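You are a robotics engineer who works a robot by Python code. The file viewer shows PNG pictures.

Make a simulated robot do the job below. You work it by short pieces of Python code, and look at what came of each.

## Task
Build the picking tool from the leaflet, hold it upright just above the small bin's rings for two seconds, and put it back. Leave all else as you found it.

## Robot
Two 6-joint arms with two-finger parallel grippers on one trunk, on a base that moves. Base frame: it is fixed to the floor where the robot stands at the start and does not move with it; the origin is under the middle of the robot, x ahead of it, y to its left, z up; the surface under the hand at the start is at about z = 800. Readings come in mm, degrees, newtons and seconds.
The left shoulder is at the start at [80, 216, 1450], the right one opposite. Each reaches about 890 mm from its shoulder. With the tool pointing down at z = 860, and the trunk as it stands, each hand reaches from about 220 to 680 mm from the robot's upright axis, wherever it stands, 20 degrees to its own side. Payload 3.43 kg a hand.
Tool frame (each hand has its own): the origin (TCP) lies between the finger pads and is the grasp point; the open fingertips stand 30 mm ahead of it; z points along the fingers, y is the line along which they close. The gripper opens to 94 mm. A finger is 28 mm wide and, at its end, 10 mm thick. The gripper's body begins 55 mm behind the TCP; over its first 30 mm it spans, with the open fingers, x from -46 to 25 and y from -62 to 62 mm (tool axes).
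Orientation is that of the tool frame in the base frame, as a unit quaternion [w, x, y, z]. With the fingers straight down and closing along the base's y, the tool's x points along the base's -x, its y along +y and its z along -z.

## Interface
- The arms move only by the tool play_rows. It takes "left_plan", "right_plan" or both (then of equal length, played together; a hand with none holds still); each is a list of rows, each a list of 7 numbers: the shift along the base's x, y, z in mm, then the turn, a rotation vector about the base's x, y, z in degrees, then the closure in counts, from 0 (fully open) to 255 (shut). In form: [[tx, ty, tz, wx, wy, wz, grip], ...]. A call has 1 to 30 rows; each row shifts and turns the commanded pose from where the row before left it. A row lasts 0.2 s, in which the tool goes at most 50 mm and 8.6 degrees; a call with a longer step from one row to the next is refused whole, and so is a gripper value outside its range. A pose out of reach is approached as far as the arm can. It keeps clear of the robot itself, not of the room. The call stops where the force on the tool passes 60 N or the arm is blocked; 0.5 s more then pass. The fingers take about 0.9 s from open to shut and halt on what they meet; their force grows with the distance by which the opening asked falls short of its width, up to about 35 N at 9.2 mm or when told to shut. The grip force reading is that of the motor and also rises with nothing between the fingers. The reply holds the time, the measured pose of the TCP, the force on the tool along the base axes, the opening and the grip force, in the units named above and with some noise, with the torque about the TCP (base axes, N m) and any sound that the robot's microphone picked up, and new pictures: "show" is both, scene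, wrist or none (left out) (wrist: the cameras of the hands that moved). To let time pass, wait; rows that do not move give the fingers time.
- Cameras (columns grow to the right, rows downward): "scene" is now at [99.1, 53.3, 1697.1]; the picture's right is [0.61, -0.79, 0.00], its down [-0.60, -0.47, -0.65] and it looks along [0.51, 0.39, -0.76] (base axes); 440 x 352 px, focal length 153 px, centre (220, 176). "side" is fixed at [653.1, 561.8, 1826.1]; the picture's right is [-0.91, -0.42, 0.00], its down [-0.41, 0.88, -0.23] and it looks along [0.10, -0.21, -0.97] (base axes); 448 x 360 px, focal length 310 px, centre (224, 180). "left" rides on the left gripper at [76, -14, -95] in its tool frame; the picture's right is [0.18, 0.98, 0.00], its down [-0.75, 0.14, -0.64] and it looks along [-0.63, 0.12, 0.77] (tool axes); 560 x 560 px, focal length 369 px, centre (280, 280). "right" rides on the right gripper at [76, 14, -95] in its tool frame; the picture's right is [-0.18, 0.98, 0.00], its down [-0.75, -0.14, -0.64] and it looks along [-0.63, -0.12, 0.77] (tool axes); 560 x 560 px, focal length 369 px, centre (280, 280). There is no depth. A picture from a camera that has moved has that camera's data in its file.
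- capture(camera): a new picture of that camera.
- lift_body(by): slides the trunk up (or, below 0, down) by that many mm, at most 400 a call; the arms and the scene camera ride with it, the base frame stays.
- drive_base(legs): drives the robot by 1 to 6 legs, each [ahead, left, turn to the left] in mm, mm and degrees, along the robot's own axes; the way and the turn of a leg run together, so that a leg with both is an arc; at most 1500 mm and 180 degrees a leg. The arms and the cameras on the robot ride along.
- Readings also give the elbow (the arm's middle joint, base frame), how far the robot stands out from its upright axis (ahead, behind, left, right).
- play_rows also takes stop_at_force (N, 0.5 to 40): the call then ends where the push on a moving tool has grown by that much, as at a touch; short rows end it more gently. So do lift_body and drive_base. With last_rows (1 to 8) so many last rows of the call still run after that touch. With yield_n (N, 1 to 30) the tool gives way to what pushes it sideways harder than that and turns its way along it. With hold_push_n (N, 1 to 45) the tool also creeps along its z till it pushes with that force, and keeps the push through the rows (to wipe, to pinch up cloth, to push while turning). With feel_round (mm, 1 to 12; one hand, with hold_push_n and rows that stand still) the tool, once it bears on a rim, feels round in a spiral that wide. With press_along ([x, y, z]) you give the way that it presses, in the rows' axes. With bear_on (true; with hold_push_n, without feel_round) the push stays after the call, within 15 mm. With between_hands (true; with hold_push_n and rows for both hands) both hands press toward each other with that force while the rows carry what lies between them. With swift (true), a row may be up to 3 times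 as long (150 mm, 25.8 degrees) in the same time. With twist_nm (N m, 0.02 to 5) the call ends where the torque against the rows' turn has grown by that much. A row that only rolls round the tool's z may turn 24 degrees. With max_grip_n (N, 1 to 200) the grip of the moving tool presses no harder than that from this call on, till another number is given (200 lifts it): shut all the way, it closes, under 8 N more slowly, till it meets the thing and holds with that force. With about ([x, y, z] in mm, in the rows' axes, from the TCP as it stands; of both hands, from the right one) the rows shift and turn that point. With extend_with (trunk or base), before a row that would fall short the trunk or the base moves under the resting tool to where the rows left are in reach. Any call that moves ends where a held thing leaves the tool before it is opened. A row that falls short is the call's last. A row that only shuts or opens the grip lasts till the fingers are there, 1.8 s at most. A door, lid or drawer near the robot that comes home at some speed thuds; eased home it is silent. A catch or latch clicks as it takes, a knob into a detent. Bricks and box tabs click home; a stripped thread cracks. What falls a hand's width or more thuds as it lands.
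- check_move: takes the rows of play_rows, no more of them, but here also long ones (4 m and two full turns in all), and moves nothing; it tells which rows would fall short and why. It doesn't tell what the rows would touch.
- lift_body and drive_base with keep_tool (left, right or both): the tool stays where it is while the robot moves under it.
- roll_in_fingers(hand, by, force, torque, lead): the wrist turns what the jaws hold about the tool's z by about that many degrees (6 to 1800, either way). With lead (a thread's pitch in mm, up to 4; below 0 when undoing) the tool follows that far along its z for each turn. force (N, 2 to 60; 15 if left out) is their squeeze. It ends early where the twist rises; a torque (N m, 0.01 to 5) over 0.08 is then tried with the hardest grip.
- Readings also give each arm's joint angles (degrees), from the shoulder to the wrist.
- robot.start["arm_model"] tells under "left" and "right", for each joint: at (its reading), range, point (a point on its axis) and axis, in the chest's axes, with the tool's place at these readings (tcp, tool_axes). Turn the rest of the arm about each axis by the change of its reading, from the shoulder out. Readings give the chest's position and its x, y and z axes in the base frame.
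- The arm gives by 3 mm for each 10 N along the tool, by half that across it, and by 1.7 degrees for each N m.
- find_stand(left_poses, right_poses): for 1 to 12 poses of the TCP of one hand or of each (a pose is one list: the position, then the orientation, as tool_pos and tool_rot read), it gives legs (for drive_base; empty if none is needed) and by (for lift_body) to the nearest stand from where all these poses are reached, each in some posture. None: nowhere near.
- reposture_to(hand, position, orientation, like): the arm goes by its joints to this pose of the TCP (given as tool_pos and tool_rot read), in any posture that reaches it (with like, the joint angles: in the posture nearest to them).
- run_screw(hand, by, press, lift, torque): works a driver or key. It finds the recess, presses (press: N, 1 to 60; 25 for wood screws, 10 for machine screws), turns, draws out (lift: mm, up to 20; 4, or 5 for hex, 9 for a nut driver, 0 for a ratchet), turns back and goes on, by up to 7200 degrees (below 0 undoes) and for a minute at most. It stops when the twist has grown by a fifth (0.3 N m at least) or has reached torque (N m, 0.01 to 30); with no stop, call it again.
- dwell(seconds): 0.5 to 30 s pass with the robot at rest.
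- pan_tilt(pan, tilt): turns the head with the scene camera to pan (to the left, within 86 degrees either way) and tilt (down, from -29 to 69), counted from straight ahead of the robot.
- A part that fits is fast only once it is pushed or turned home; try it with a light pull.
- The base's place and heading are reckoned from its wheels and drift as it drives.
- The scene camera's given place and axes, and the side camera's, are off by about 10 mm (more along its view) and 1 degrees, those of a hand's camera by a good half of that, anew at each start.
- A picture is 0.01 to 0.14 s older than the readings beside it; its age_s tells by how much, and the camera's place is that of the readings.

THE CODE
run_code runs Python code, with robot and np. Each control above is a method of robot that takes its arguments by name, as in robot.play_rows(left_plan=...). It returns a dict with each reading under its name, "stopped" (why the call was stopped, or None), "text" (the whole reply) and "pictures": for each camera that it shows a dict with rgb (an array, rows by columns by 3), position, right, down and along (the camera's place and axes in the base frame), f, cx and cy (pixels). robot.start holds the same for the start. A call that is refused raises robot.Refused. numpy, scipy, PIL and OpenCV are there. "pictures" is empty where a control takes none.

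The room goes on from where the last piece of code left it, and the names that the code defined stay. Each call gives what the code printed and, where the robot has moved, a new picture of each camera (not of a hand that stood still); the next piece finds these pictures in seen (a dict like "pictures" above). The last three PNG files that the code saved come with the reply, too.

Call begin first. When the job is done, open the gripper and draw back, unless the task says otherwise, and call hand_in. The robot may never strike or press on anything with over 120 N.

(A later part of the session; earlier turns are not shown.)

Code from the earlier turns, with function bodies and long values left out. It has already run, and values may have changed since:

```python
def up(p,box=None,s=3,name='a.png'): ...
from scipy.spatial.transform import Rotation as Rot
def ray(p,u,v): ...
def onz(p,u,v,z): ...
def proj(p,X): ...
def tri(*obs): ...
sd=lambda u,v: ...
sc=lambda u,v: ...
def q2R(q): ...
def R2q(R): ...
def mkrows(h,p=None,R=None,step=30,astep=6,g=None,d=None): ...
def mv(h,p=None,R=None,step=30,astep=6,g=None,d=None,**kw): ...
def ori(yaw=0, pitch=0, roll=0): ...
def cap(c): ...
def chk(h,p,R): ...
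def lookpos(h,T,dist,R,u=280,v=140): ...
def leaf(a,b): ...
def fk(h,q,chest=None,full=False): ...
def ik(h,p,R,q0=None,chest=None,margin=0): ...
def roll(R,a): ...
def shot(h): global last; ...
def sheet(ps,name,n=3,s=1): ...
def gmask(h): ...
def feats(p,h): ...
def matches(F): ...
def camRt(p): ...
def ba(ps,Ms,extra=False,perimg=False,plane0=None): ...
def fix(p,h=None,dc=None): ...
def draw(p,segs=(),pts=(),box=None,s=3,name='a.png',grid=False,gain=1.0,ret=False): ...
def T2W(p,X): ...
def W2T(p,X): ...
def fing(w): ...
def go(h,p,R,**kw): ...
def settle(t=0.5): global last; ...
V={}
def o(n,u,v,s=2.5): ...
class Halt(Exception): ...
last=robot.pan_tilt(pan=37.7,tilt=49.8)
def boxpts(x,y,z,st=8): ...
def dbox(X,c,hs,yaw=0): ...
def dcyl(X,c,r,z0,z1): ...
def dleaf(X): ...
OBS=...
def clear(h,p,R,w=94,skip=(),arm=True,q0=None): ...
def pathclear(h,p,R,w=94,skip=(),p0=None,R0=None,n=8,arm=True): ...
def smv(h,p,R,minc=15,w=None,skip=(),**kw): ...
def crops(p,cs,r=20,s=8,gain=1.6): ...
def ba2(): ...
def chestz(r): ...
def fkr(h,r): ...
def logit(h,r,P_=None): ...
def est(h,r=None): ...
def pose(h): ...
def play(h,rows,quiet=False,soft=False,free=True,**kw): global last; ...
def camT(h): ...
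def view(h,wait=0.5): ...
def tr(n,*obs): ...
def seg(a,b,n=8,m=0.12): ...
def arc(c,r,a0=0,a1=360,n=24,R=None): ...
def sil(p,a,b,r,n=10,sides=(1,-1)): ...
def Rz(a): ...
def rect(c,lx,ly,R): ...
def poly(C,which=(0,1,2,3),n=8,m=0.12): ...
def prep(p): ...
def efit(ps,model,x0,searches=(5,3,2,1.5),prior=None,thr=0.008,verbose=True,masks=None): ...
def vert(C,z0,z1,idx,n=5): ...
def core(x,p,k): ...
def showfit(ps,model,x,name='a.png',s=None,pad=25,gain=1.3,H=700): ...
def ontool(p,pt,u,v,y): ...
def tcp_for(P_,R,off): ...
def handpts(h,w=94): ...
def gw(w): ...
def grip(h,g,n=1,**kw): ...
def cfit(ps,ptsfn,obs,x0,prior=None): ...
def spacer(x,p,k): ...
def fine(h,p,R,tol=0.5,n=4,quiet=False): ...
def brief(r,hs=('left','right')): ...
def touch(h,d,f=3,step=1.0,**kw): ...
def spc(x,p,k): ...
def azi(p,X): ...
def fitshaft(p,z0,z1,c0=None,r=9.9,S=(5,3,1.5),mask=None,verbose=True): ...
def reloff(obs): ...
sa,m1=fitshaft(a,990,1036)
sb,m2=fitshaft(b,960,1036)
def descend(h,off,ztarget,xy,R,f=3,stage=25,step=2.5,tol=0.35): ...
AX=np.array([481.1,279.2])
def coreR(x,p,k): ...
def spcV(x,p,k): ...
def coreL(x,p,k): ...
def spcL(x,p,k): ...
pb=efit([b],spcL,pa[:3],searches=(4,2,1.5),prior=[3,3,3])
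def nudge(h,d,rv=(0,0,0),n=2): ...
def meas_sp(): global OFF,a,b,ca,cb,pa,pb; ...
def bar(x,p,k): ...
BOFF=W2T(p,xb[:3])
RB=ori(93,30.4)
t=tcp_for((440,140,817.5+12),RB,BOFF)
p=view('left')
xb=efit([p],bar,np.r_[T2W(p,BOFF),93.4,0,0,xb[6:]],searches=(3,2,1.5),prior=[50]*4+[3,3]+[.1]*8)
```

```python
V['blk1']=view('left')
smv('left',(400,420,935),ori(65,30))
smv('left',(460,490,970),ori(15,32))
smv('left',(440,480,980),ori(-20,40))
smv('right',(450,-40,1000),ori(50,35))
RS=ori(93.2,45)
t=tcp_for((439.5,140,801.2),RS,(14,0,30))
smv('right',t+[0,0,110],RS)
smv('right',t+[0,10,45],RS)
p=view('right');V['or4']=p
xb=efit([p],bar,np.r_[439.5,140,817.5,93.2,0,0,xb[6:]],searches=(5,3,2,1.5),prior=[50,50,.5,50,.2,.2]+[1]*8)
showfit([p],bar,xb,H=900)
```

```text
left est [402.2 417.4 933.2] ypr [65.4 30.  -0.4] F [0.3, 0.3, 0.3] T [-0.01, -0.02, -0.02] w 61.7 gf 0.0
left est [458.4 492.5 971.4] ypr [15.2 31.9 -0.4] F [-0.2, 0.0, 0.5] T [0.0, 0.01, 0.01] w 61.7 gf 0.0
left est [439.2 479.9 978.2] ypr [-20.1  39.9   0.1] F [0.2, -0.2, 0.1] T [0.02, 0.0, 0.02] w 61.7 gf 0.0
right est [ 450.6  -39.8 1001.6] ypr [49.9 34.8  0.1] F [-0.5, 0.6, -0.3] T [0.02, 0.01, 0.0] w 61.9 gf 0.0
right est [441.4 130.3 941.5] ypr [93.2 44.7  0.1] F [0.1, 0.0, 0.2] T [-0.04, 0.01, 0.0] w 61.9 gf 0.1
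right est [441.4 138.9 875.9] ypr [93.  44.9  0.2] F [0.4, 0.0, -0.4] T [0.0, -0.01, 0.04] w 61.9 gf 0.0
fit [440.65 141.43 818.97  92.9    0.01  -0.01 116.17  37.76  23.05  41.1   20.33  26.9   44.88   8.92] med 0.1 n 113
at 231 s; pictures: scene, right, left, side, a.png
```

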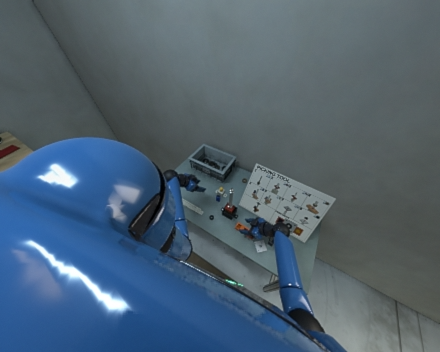

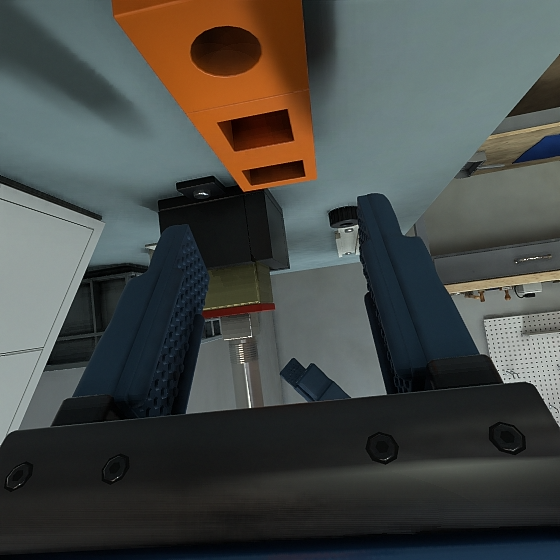

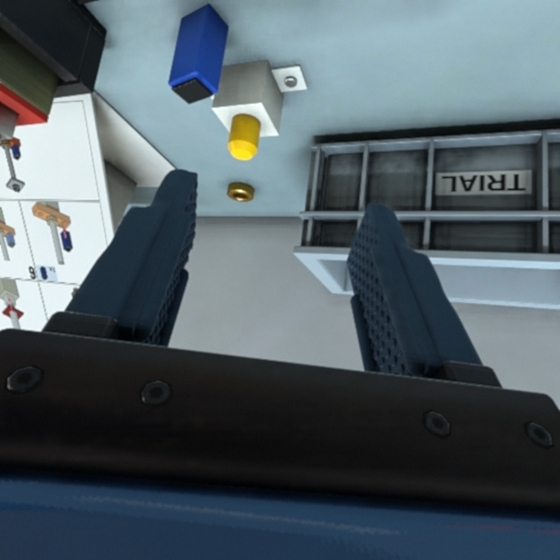

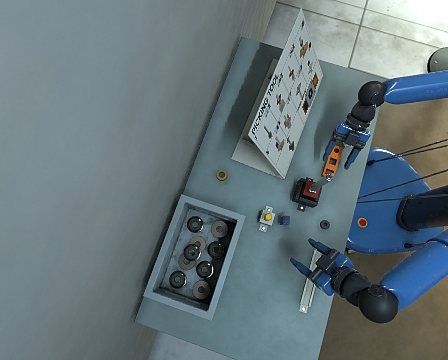

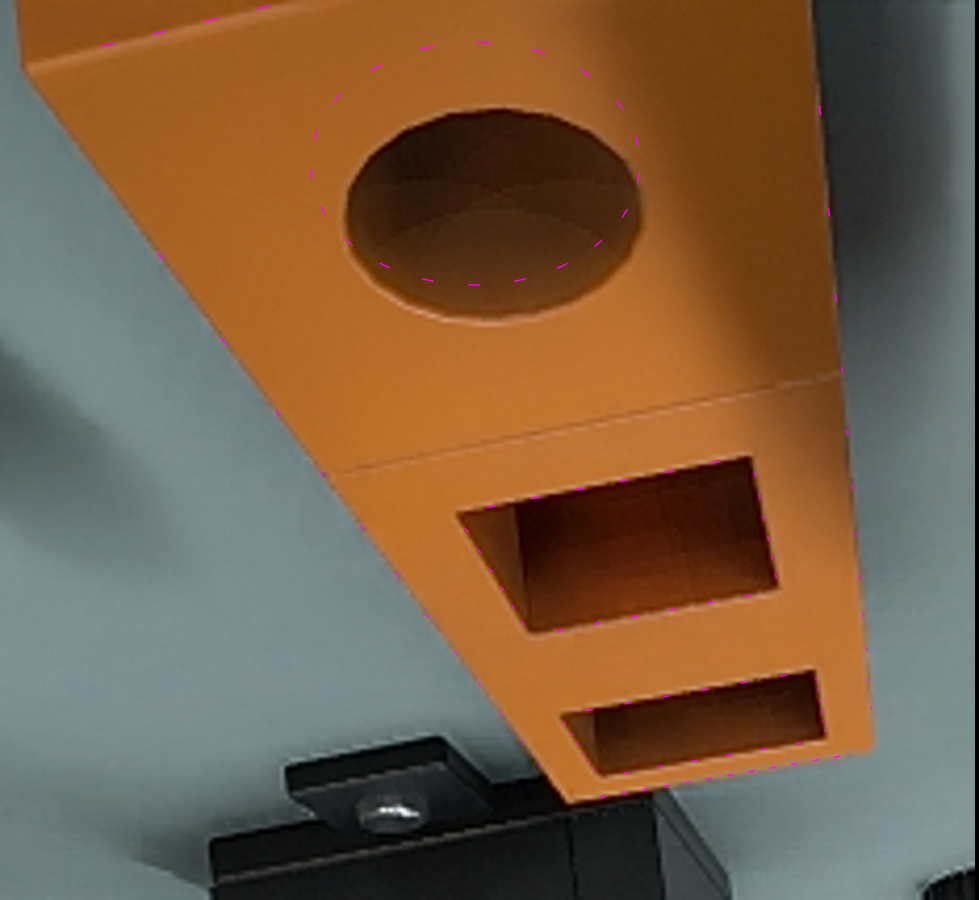

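```python
xb[12]=41.6;xb[13]=8.3
xb=efit([p],bar,xb,searches=(3,2,1.5),prior=[50,50,.5,50,.2,.2]+[1]*8);BD=xb[6:].copy()
RS=ori(xb[3],45)
t=tcp_for((xb[0],xb[1]-0.5,801.2),RS,(14,0,30))
smv('right',t+[0,0,12],RS,minc=5,step=12);fine('right',t+[0,0,8],RS,tol=0.7)
touch('right',(0,0,-11),f=2.5)
nudge('right',(0,0,1.0))
grip('right',255,n=2,max_grip_n=30);settle();brief(last,('right',))
mv('right',d=(0,0,20),step=5)
p=view('right');brief(last,('right',))
xb=efit([p],bar,np.r_[xb[:2],xb[2]+20,xb[3],0,0,BD],searches=(5,3,2,1.5),prior=[50]*4+[3,3]+[.05]*8)
BOFF=W2T(p,xb[:3]);print(BOFF)
showfit([p],bar,xb,H=800)
```

```text
fit [440.66 141.44 818.97  92.94   0.03   0.   116.24  37.76  23.07  41.08  20.41  26.92  41.04   8.49] med 0.11 n 121
right est [443.1 129.3 844.2] ypr [93.  44.9  0.2] F [-0.9, -0.3, -0.4] T [0.0, -0.01, -0.01] w 61.9 gf 0.0
right est [439.1 129.9 838.7] ypr [93.2 45.1 -0.4] F [1.4, 0.0, -0.5] T [0.03, 0.02, -0.02] w 61.9 gf 0.0
right est [438.7 130.  831.5] ypr [93.  45.1 -0.3] F [-0.3, -0.1, 1.0] T [0.04, 0.02, 0.0] w 61.8 gf 1.0
STOPPED stopped in row 9 (right hand): the force on the tool changed by as much as was asked; the commanded pose now lies on the row's line, as far along as the tool got
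  >> stopped in row 9 (right hand): the force on the tool changed by as much as was asked; the commanded pose now lies on the row's line, as far along as the tool got
right est [439.7 130.6 832.9] ypr [93.1 45.  -0.3] F [0.02, 0.01, 0.25] T [-0.08, 0.0, 0.0] w 37.7 gf 27.6
right est [439.3 130.2 832.1] ypr [93.1 45.  -0.3] F [-0.07, -0.03, 1.05] T [0.14, -0.06, 0.03] w 37.7 gf 27.0
right est [439.1 129.2 853.2] ypr [92.9 45.  -0.2] F [0.5, 0.6, -1.1] T [-0.03, 0.01, -0.02] w 37.7 gf 27.8
right est [439.  129.  852.7] ypr [92.9 45.  -0.2] F [-0.1, 0.23, -0.7] T [-0.02, 0.0, -0.04] w 37.7 gf 27.7
fit [440.07 146.27 838.72  92.15  -0.35  -0.04 116.24  37.76  23.07  41.08  20.41  26.92  41.04   8.49] med 0.32 n 130
[-2.27 -1.78 22.04]
at 241 s; pictures: scene, right, side, a.png
```

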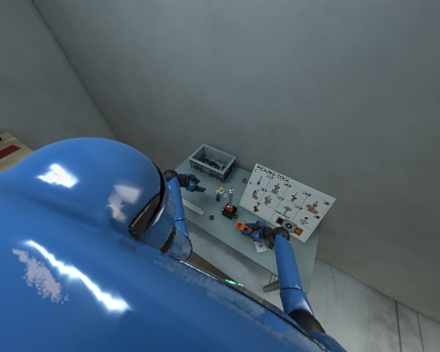

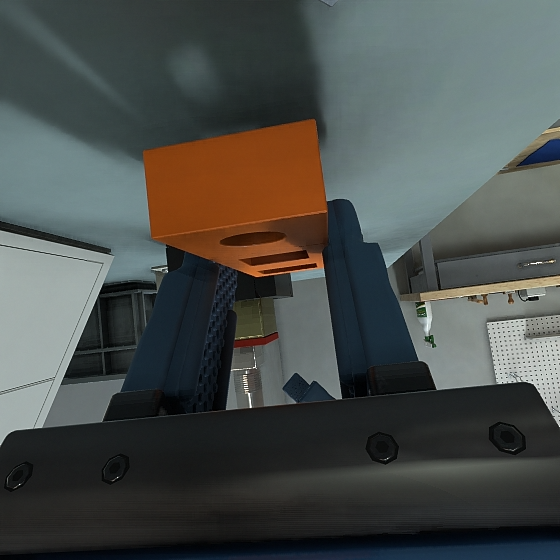

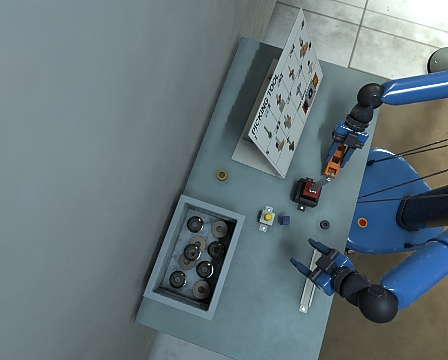

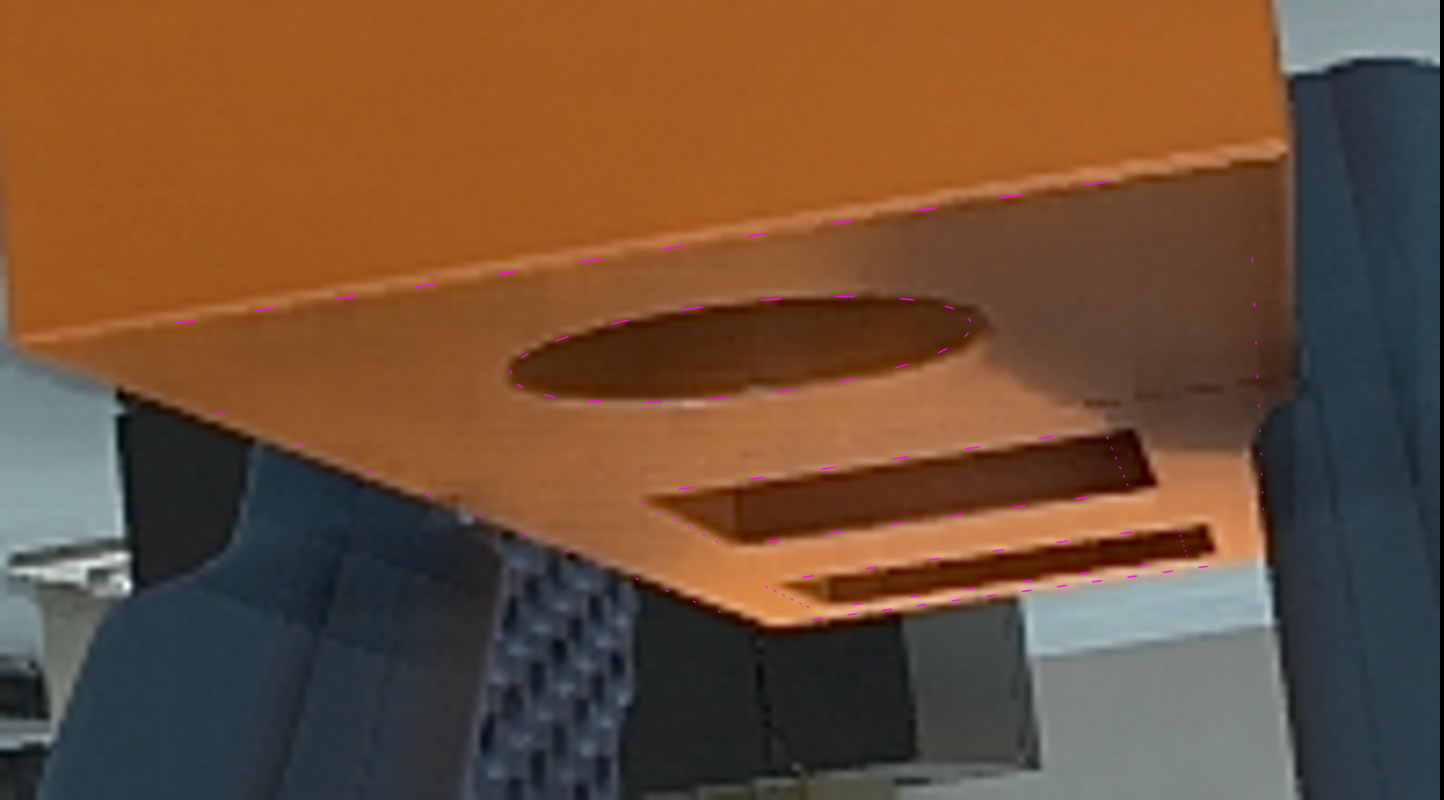

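```python
def barH(x,p,k):
    c=x[:3];R=Rot.from_euler('ZYX',x[3:6],degrees=True);L,W,hw,d1,pl_,pw,d2,r=BD;ex=R.apply([1,0,0]);dz=R.apply([0,0,x[6]])
    C=rect(c,L,W,R);B=C-dz
    return np.vstack([poly(C,(0,1,3),n=10),seg(B[3],B[0],10),seg(B[0],C[0],8),seg(B[3],C[3],8),poly(rect(c,hw,hw,R),n=6),poly(rect(c+ex*d1,pl_,pw,R),n=5),arc(c-ex*d2,r,n=20,R=R)])
def barC(x,k):
    R=Rot.from_euler('ZYX',x[3:6],degrees=True);C=rect(x[:3],BD[0],BD[1],R);return np.vstack([C,C-R.apply([0,0,x[6]])])
x0=cfit([p],barC,[{0:(151,240),3:(328,211),4:(144,151),7:(316,119),1:(255,277.5),2:(324,266.5)}],np.r_[440,141,839,93,0,0,18],prior=[50]*7)
xb=efit([p],barH,x0,searches=(2,1.5,1.2),prior=[50]*4+[3,3,2])
BOFF=W2T(p,xb[:3]);print(BOFF);BREL=q2R(p['tq']).inv()*Rot.from_euler('ZYX',xb[3:6],degrees=True)
showfit([p],barH,xb,H=900,pad=10)
```

```text
cfit [439.25 141.25 839.47  91.85   0.11  -0.41  19.61] rms 0.64
fit [438.63 141.08 839.54  92.63   0.06  -0.1   19.71] med 0.14 n 127
[ 0.76 -0.1  17.83]
at 241 s; pictures: a.png
```

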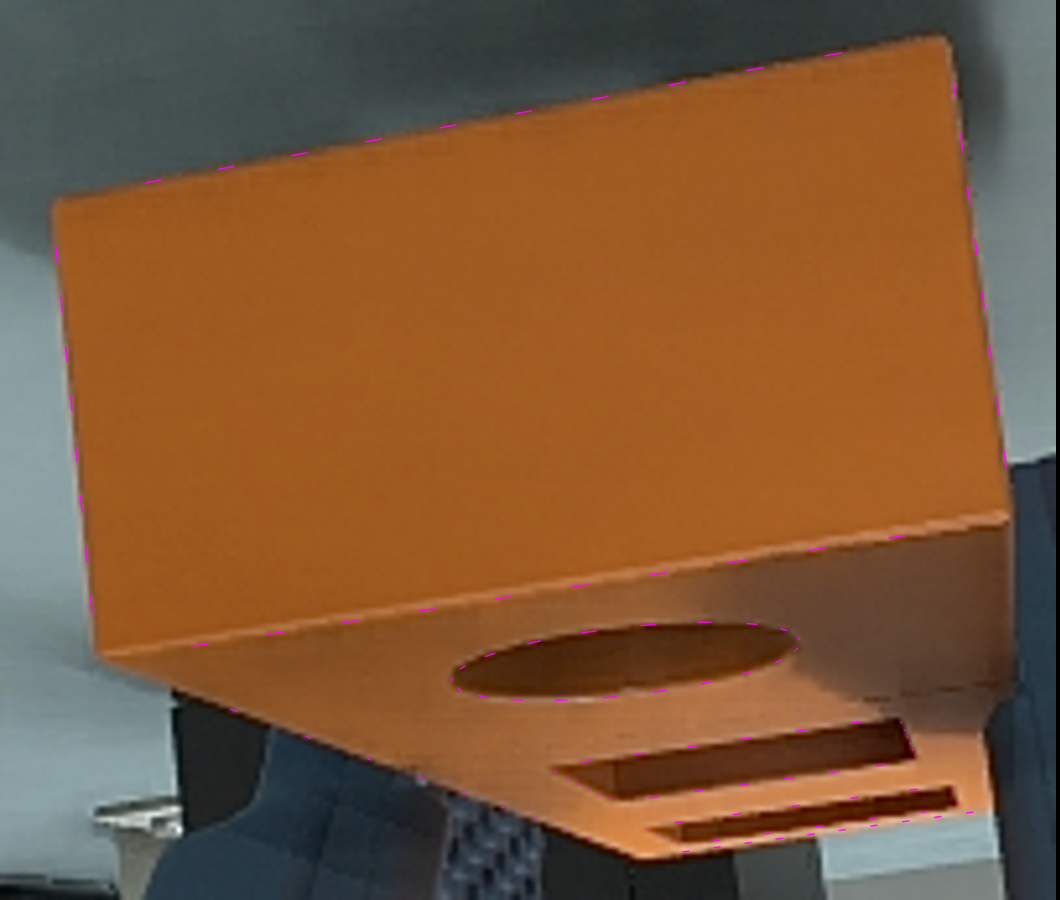

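```python
AXR=np.array([481.0,279.9])
RS=ori(96.2,45)
smv('right',(440,135,1125),RS,minc=8)
t=tcp_for((*AXR,1069+20+12),RS,BOFF)
smv('right',t,RS,minc=8); fine('right',t,RS,tol=0.7)
RL=ori(-20,45)
tl=lookpos('left',(*AX,1065),235,RL,280,170)
smv('left',(400,400,1100),RL);smv('left',tl,RL)
a=view('right');b=view('left',0)
draw(a,box=(120,0,400,300),s=3.2,grid=20,gain=1.3);draw(b,box=(160,60,400,300),s=4,grid=20,gain=1.3,name='b.png')
```

```text
right est [ 439.3  136.9 1125.6] ypr [96.5 44.9 -0.1] F [0.1, 0.2, -0.7] T [0.02, 0.0, -0.01] w 37.7 gf 27.0
right est [ 481.7  267.5 1114.8] ypr [96.6 45.1 -0.2] F [-0.1, -0.2, -0.7] T [-0.04, 0.0, -0.01] w 37.7 gf 26.7
right est [ 482.4  267.3 1113.5] ypr [95.7 44.7  0.2] F [0.1, 0.6, -1.8] T [0.0, -0.02, 0.0] w 37.7 gf 27.3
left est [ 401.7  400.1 1099.1] ypr [-19.8  44.8  -0.1] F [1.1, 0.0, -0.3] T [-0.01, 0.03, 0.0] w 61.7 gf 0.1
left est [ 388.5  308.6 1135.6] ypr [-19.9  44.9   0.1] F [-0.7, -0.7, -0.1] T [0.01, -0.01, -0.03] w 61.7 gf 0.1
at 251 s; pictures: scene, right, left, side, a.png, b.png
```

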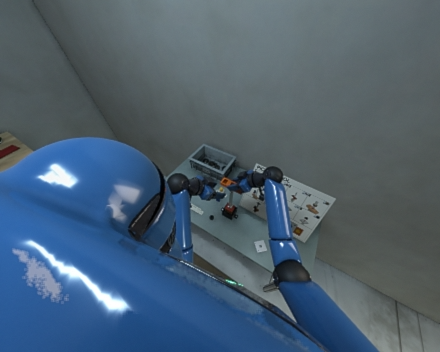

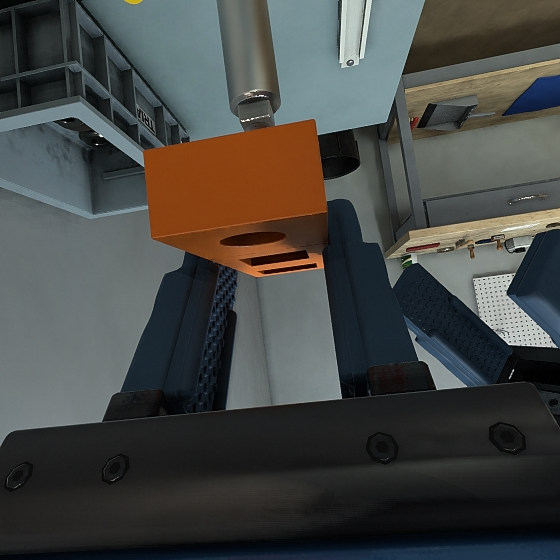

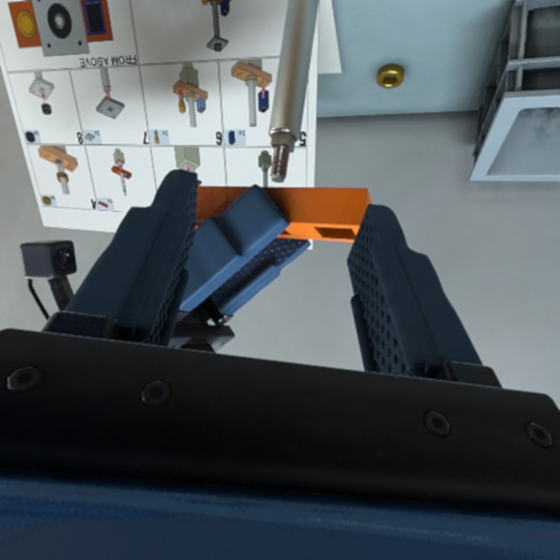

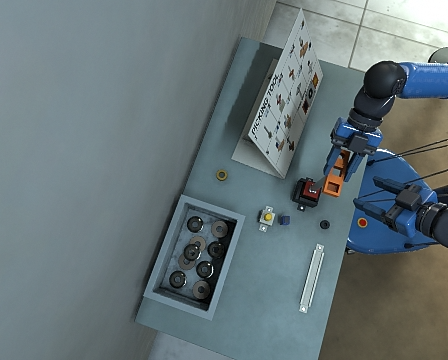

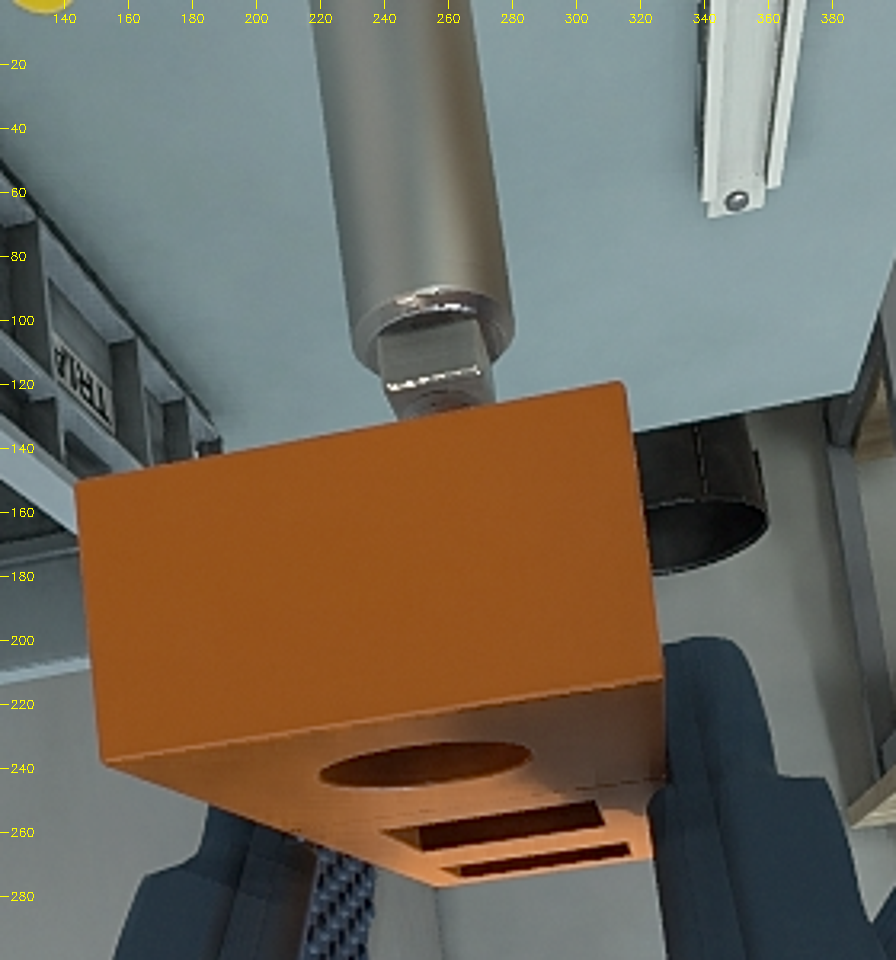

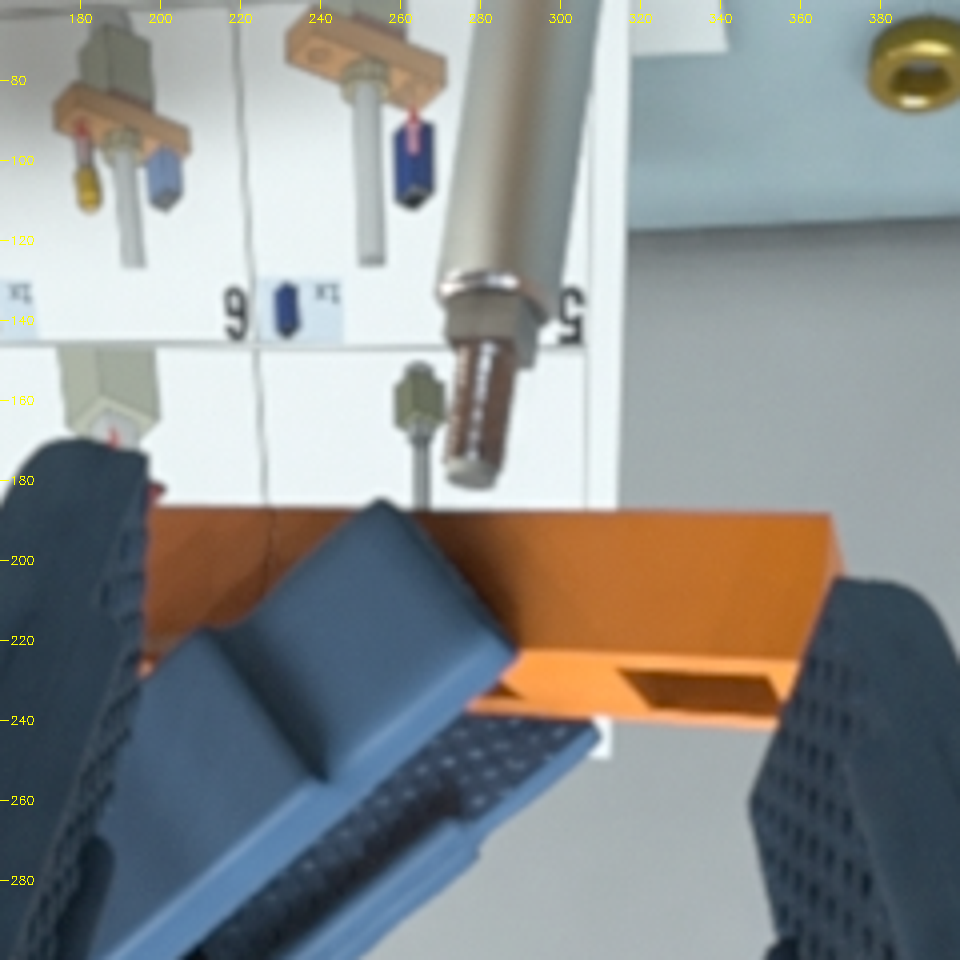

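```python
grip('left',0,n=2)
def barL(x,p,k):
    c=x[:3];R=Rot.from_euler('ZYX',xb[3:6],degrees=True);C=rect(c,BD[0],BD[1],R);B=C-R.apply([0,0,19.8]);ex=R.apply([1,0,0])
    return np.vstack([seg(B[3],C[3],8),seg(B[2],C[2],8),seg(B[1],C[1],8),seg(B[2],B[2]+(B[3]-B[2])*.4,6),seg(B[3],B[3]+(B[2]-B[3])*.3,6),seg(B[1],B[2],5),seg(C[1],C[1]+(C[0]-C[1])*.3,5),poly(rect(c+ex*BD[3],BD[4],BD[5],R),n=3)])
def meas_bar(zr,zl,show=True):
    global a,b,xb,pb,BOFF,sa,sb
    a=view('right');b=view('left',0)
    e0=(q2R(a['tq'])*BREL).as_euler('ZYX',degrees=True)
    xb=efit([a],barH,np.r_[T2W(a,BOFF),e0,19.7],searches=(2,1.5),prior=[50]*4+[3,3,.1],verbose=False);BOFF=W2T(a,xb[:3])
    sa,m1=fitshaft(a,*zr,c0=AXR,verbose=False);sb,m2=fitshaft(b,*zl,verbose=False)
    pb=efit([b],barL,xb[:3]+[1,-1.5,0],searches=(4,2,1.5),prior=[3,3,3],verbose=False)
    e=reloff([(a,xb,sa),(b,pb,sb)]);print('off',e,'bar',xb[:6],'BOFF',BOFF,'sa',sa,'pb',pb,'sb',sb)
    if show:
        showfit([b],lambda x,p,k:np.vstack([barL(pb,p,k),m2(sb,p,k)]),0,H=900,pad=15,name='b.png')
        showfit([a],lambda x,p,k:np.vstack([barH(xb,p,k),m1(sa,p,k)]),0,H=900,pad=15,name='a.png')
    return e
e=meas_bar((995,1036),(960,1036))
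```

```text
left est [ 388.5  309.4 1134.4] ypr [-19.9  44.9  -0.1] F [-0.1, 0.2, -0.15] T [0.04, 0.06, -0.03] w 93.6 gf 0.1
laterals [ 0.15 -1.32]
off [-0.18 -1.32] bar [ 480.82  278.9  1099.94   95.8     0.31    0.5 ] BOFF [ 0.78 -0.11 17.76] sa [481.   279.99   9.75] pb [ 483.87  277.09 1099.48] sb [481.21 279.23   9.51]
at 253 s; pictures: scene, left, side, b.png, a.png
```

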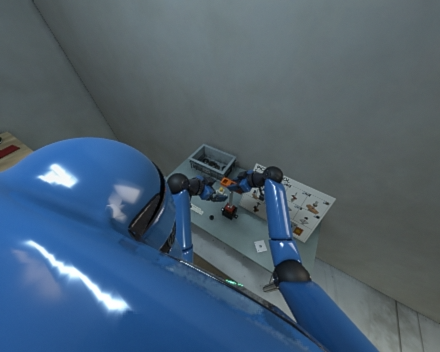

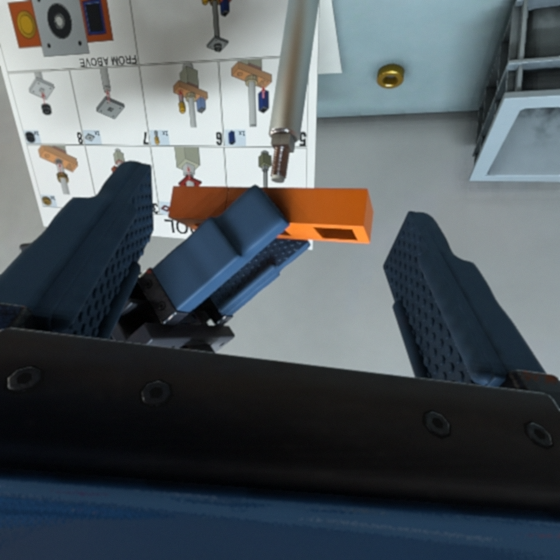

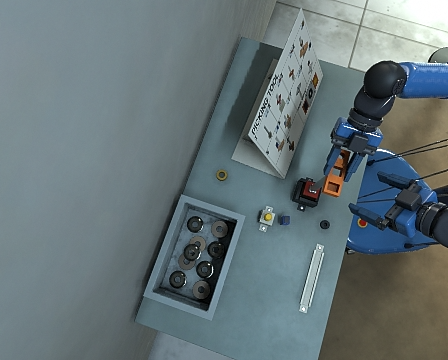

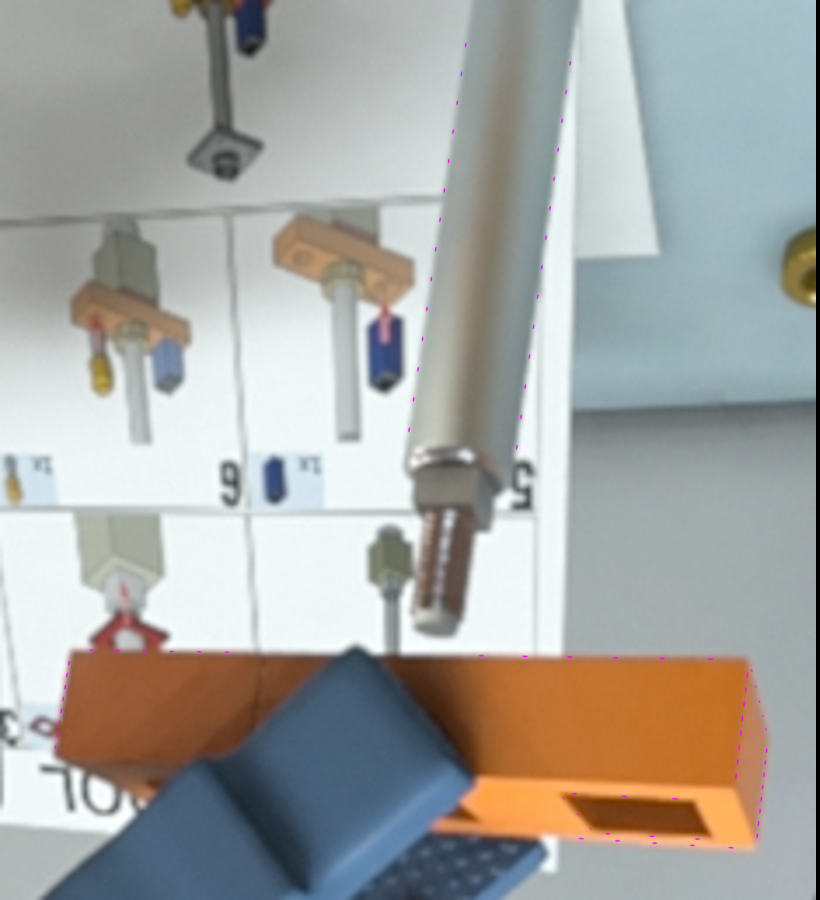

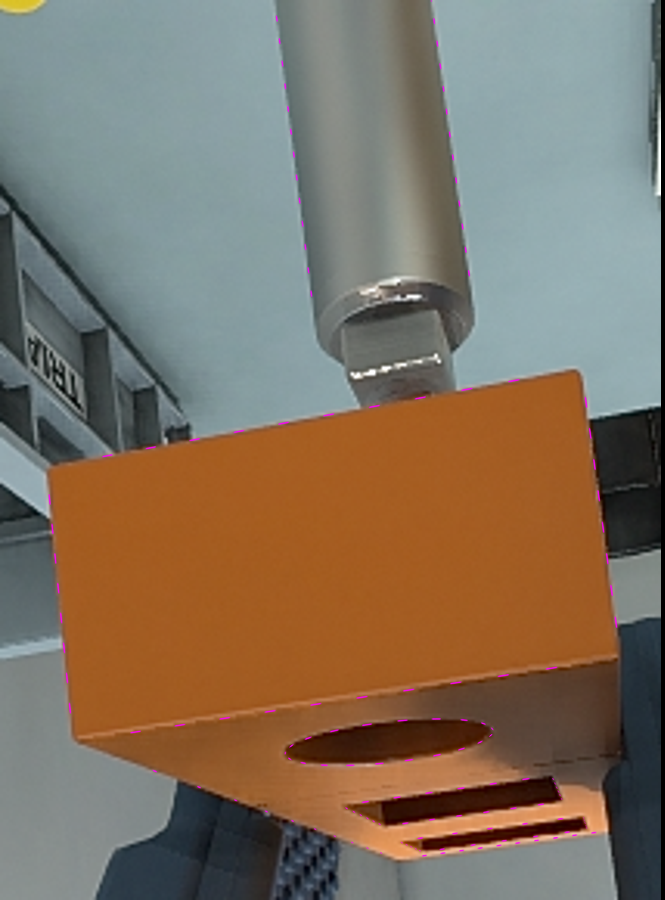

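```python
AXR=np.array([481.0,280.2])
ok=descend('right',BOFF,1070,AXR,RS,stage=15)
e=meas_bar((995,1020),(960,1020),False)
ok=descend('right',BOFF,925,AXR,RS,stage=20)
RL=ori(-25,50)
tl=lookpos('left',(*AX,905),235,RL,280,170);print(tl)
smv('left',(390,325,1050),RL); smv('left',tl,RL)
a=view('right');b=view('left',0)
```

```text
part [ 480.96  280.32 1086.28] F [0.6, -0.9, 0.5]
part [ 481.63  280.67 1070.84] F [0.9, -0.5, -0.6]
part [ 480.08  280.73 1070.02] F [0.0, 0.2, 0.1]
laterals [0.6 0.1]
off [-0.6   0.27] bar [ 480.09  280.78 1070.03   96.34    0.07   -0.03] BOFF [ 0.77 -0.11 17.79] sa [480.69 280.3    9.74] pb [ 483.55  278.63 1069.17] sb [481.2  279.18   9.51]
part [ 481.52  279.9  1051.25] F [-0.1, 0.3, -0.4]
part [ 481.87  278.77 1031.38] F [-0.5, -0.7, -0.5]
part [ 479.55  280.66 1009.59] F [0.2, -0.9, -0.8]
part [481.33 280.69 990.92] F [0.6, 0.0, -1.0]
part [482.45 280.43 969.91] F [-1.1, -0.8, -0.3]
part [480.74 281.44 951.06] F [0.3, -0.5, -2.2]
part [480.57 278.89 929.73] F [-0.1, -0.3, -0.4]
part [481.55 279.73 925.24] F [0.7, 0.2, -0.6]
[386.79 319.23 970.95]
Traceback (most recent call last):
  File "code56", line 8, in <module>
    smv('left',(390,325,1050),RL); smv('left',tl,RL)
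    ~~~^^^^^^^^^^^^^^^^^^^^^^^^^^
  File "code18", line 55, in smv
    if not t.startswith('every row'): raise Halt(t)
                                      ^^^^^^^^^^^^^
Halt: left hand would fall short: row 2 (row 2: the arm would meet the robot's body; short by 43.0 mm and 4.0 degrees; the last pose is in reach with the trunk moved by -50.0 mm; with extend_with the robot looks for a place from which the rows are in reach)
at 272 s; pictures: scene, right, side
```

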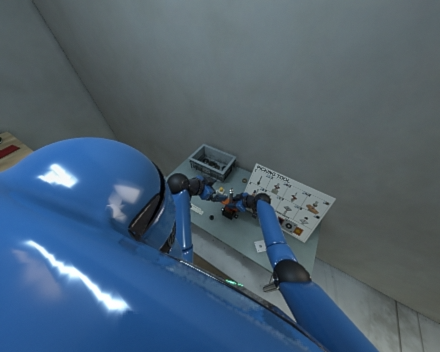

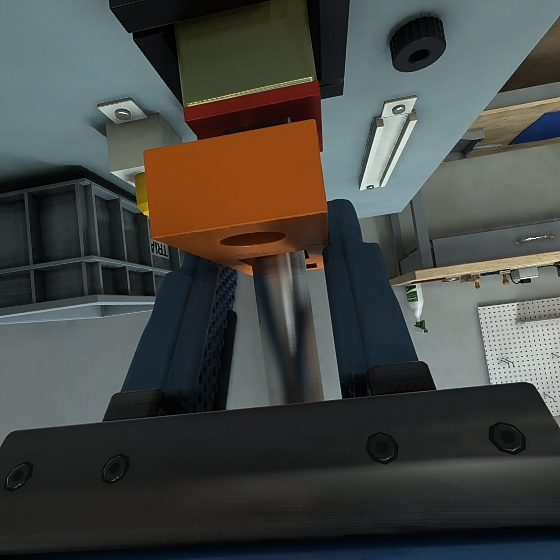

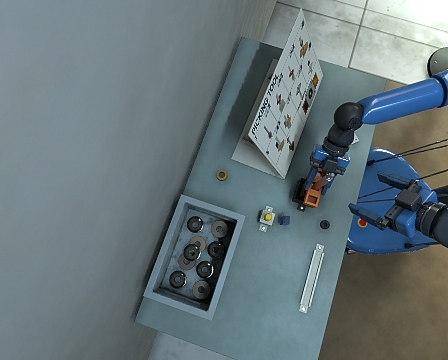

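```python
OBS['bar']=lambda X:dbox(X,(*AX,905),(19,58,22),6)
RL=ori(-38,48)
tl=lookpos('left',(*AX,905),240,RL,280,175);print(tl)
smv('left',(398,345,1130),RL); smv('left',tl,RL)
e=meas_bar((940,962),(935,975))
```

```text
[395.11 340.73 973.32]
left est [ 397.   344.6 1131.9] ypr [-38.   48.2   0.1] F [-0.2, -0.3, 0.3] T [-0.01, 0.04, 0.01] w 93.6 gf 0.1
left est [395.1 340.8 973.7] ypr [-38.1  47.8   0. ] F [-0.8, -0.2, -0.5] T [0.02, 0.02, 0.01] w 93.6 gf 0.1
laterals [-0.29 -0.15]
off [ 0.28 -0.37] bar [481.2  279.56 925.45  95.96  -0.09   0.24] BOFF [ 0.74 -0.11 17.79] sa [480.93 280.29   9.75] pb [484.92 276.54 924.67] sb [481.12 279.27   9.96]
at 276 s; pictures: scene, left, side, b.png, a.png
```

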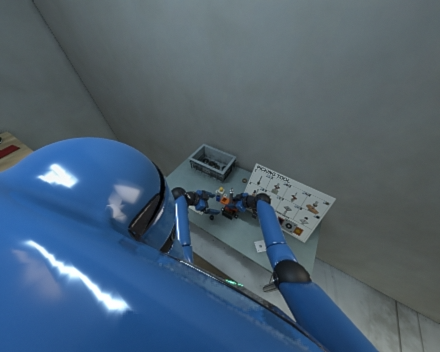

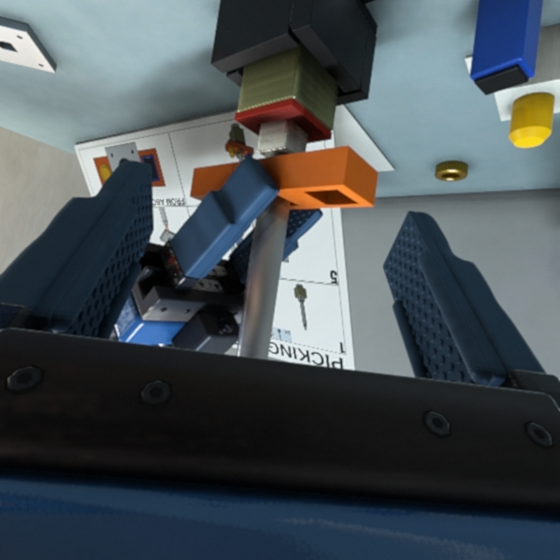

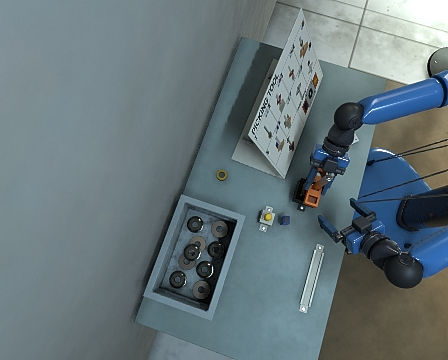

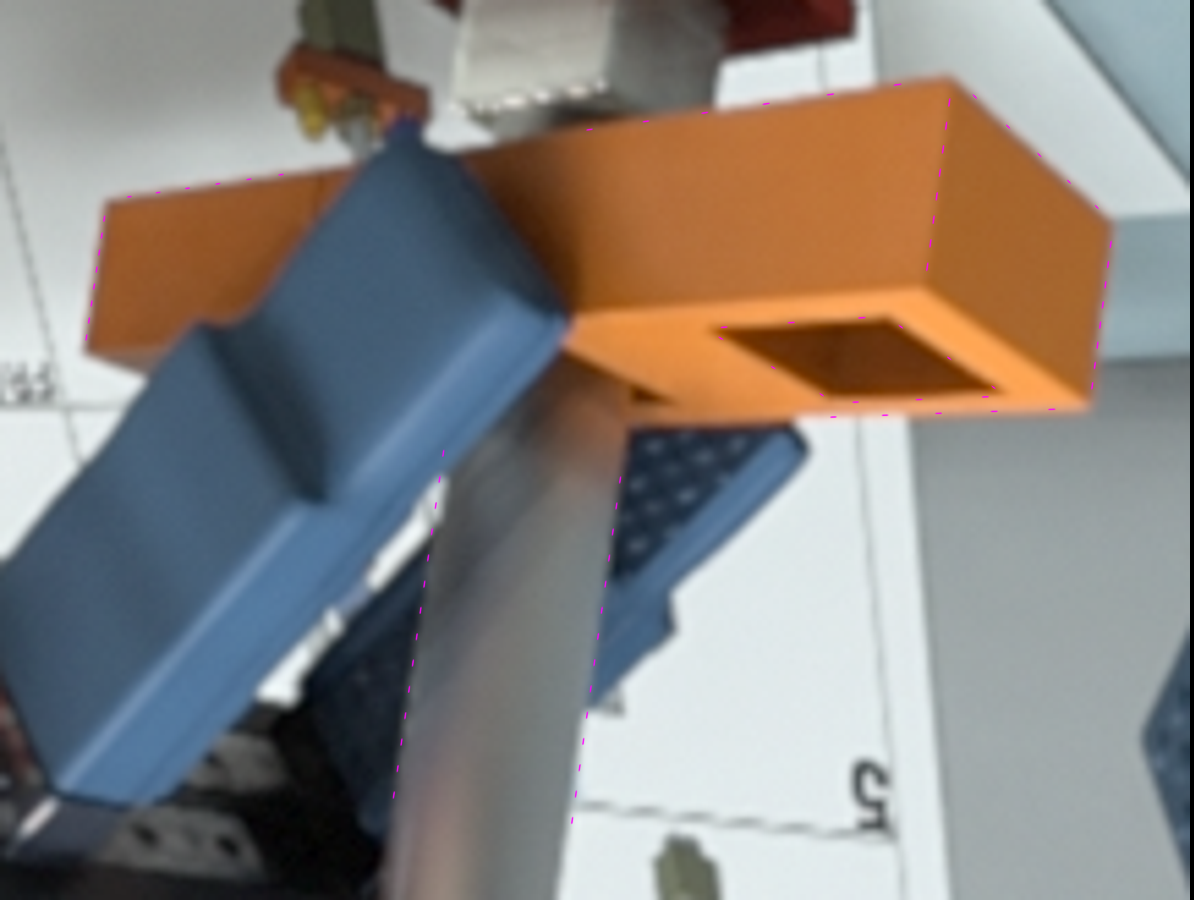

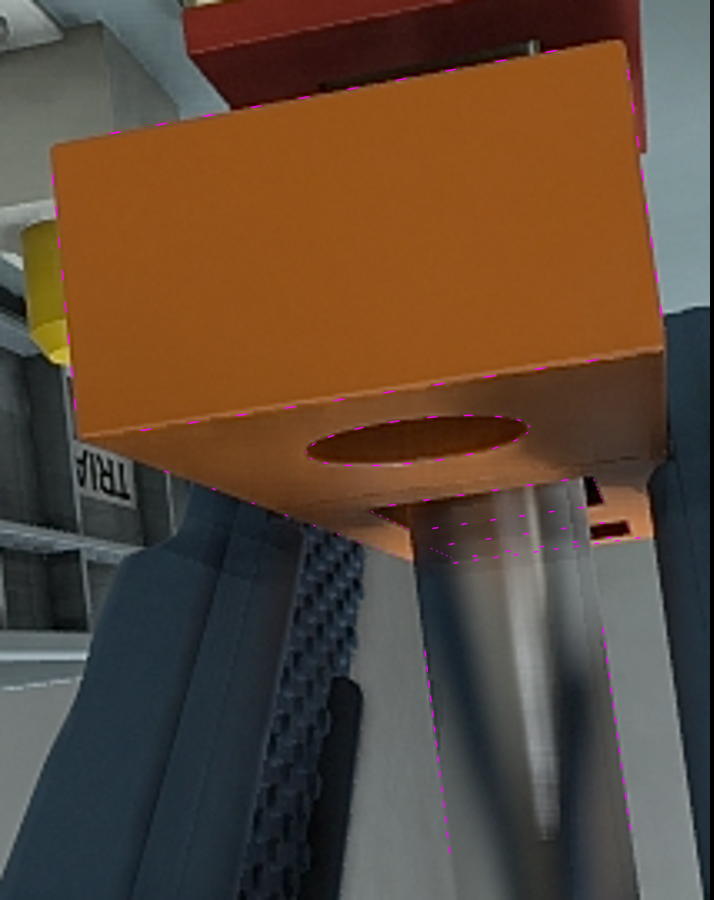

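```python
touch('right',(-0.2,0.4,-6),f=3,step=0.7)
e=meas_bar((935,957),(935,975),False)
r=touch('right',(-e[0]*.6,-e[1]*.6,-5),f=3,step=0.5)
e=meas_bar((930,952),(935,975),False)
if not r['stopped']:
    touch('right',(0,0,-18),f=6,step=1)
a=view('right');b=view('left',0);brief(last,('right',));print(T2W(a,BOFF))
draw(b,box=(160,40,400,280),s=4,grid=20,gain=1.3,name='b.png')
```

```text
right est [481.5 267.8 932.3] ypr [95.9 45.   0.3] F [-0.6, -0.6, -1.4] T [-0.03, -0.01, -0.01] w 37.7 gf 27.6
laterals [0.1 0.2]
off [-0.09  0.3 ] bar [480.28 279.85 919.25  95.97  -0.13   0.33] BOFF [ 0.75 -0.1  17.78] sa [480.39 280.29   9.77] pb [484.58 277.19 919.28] sb [481.12 279.27   9.95]
right est [482.1 268.5 928.3] ypr [95.9 45.   0.2] F [0.2, -0.3, -0.9] T [0.0, 0.02, 0.01] w 37.7 gf 27.4
laterals [0.11 0.39]
off [-0.1   0.54] bar [480.97 280.41 915.11  95.92   0.05   0.3 ] BOFF [ 0.76 -0.11 17.74] sa [481.08 280.3    9.73] pb [484.62 277.34 914.12] sb [481.11 279.21   9.9 ]
right est [482.8 268.7 913.5] ypr [95.8 45.   0.1] F [0.0, 0.2, 1.2] T [0.01, -0.02, -0.01] w 37.7 gf 26.7
STOPPED stopped in row 18 (right hand): the force on the tool changed by as much as was asked; the commanded pose now lies on the row's line, as far along as the tool got
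  >> stopped in row 18 (right hand): the force on the tool changed by as much as was asked; the commanded pose now lies on the row's line, as far along as the tool got
right est [481.8 268.7 913.1] ypr [96.  45.1 -0. ] F [0.29, -0.59, 1.04] T [0.0, -0.09, 0.02] w 37.7 gf 27.4
[480.61 280.64 900.04]
at 286 s; pictures: scene, right, side, b.png
```

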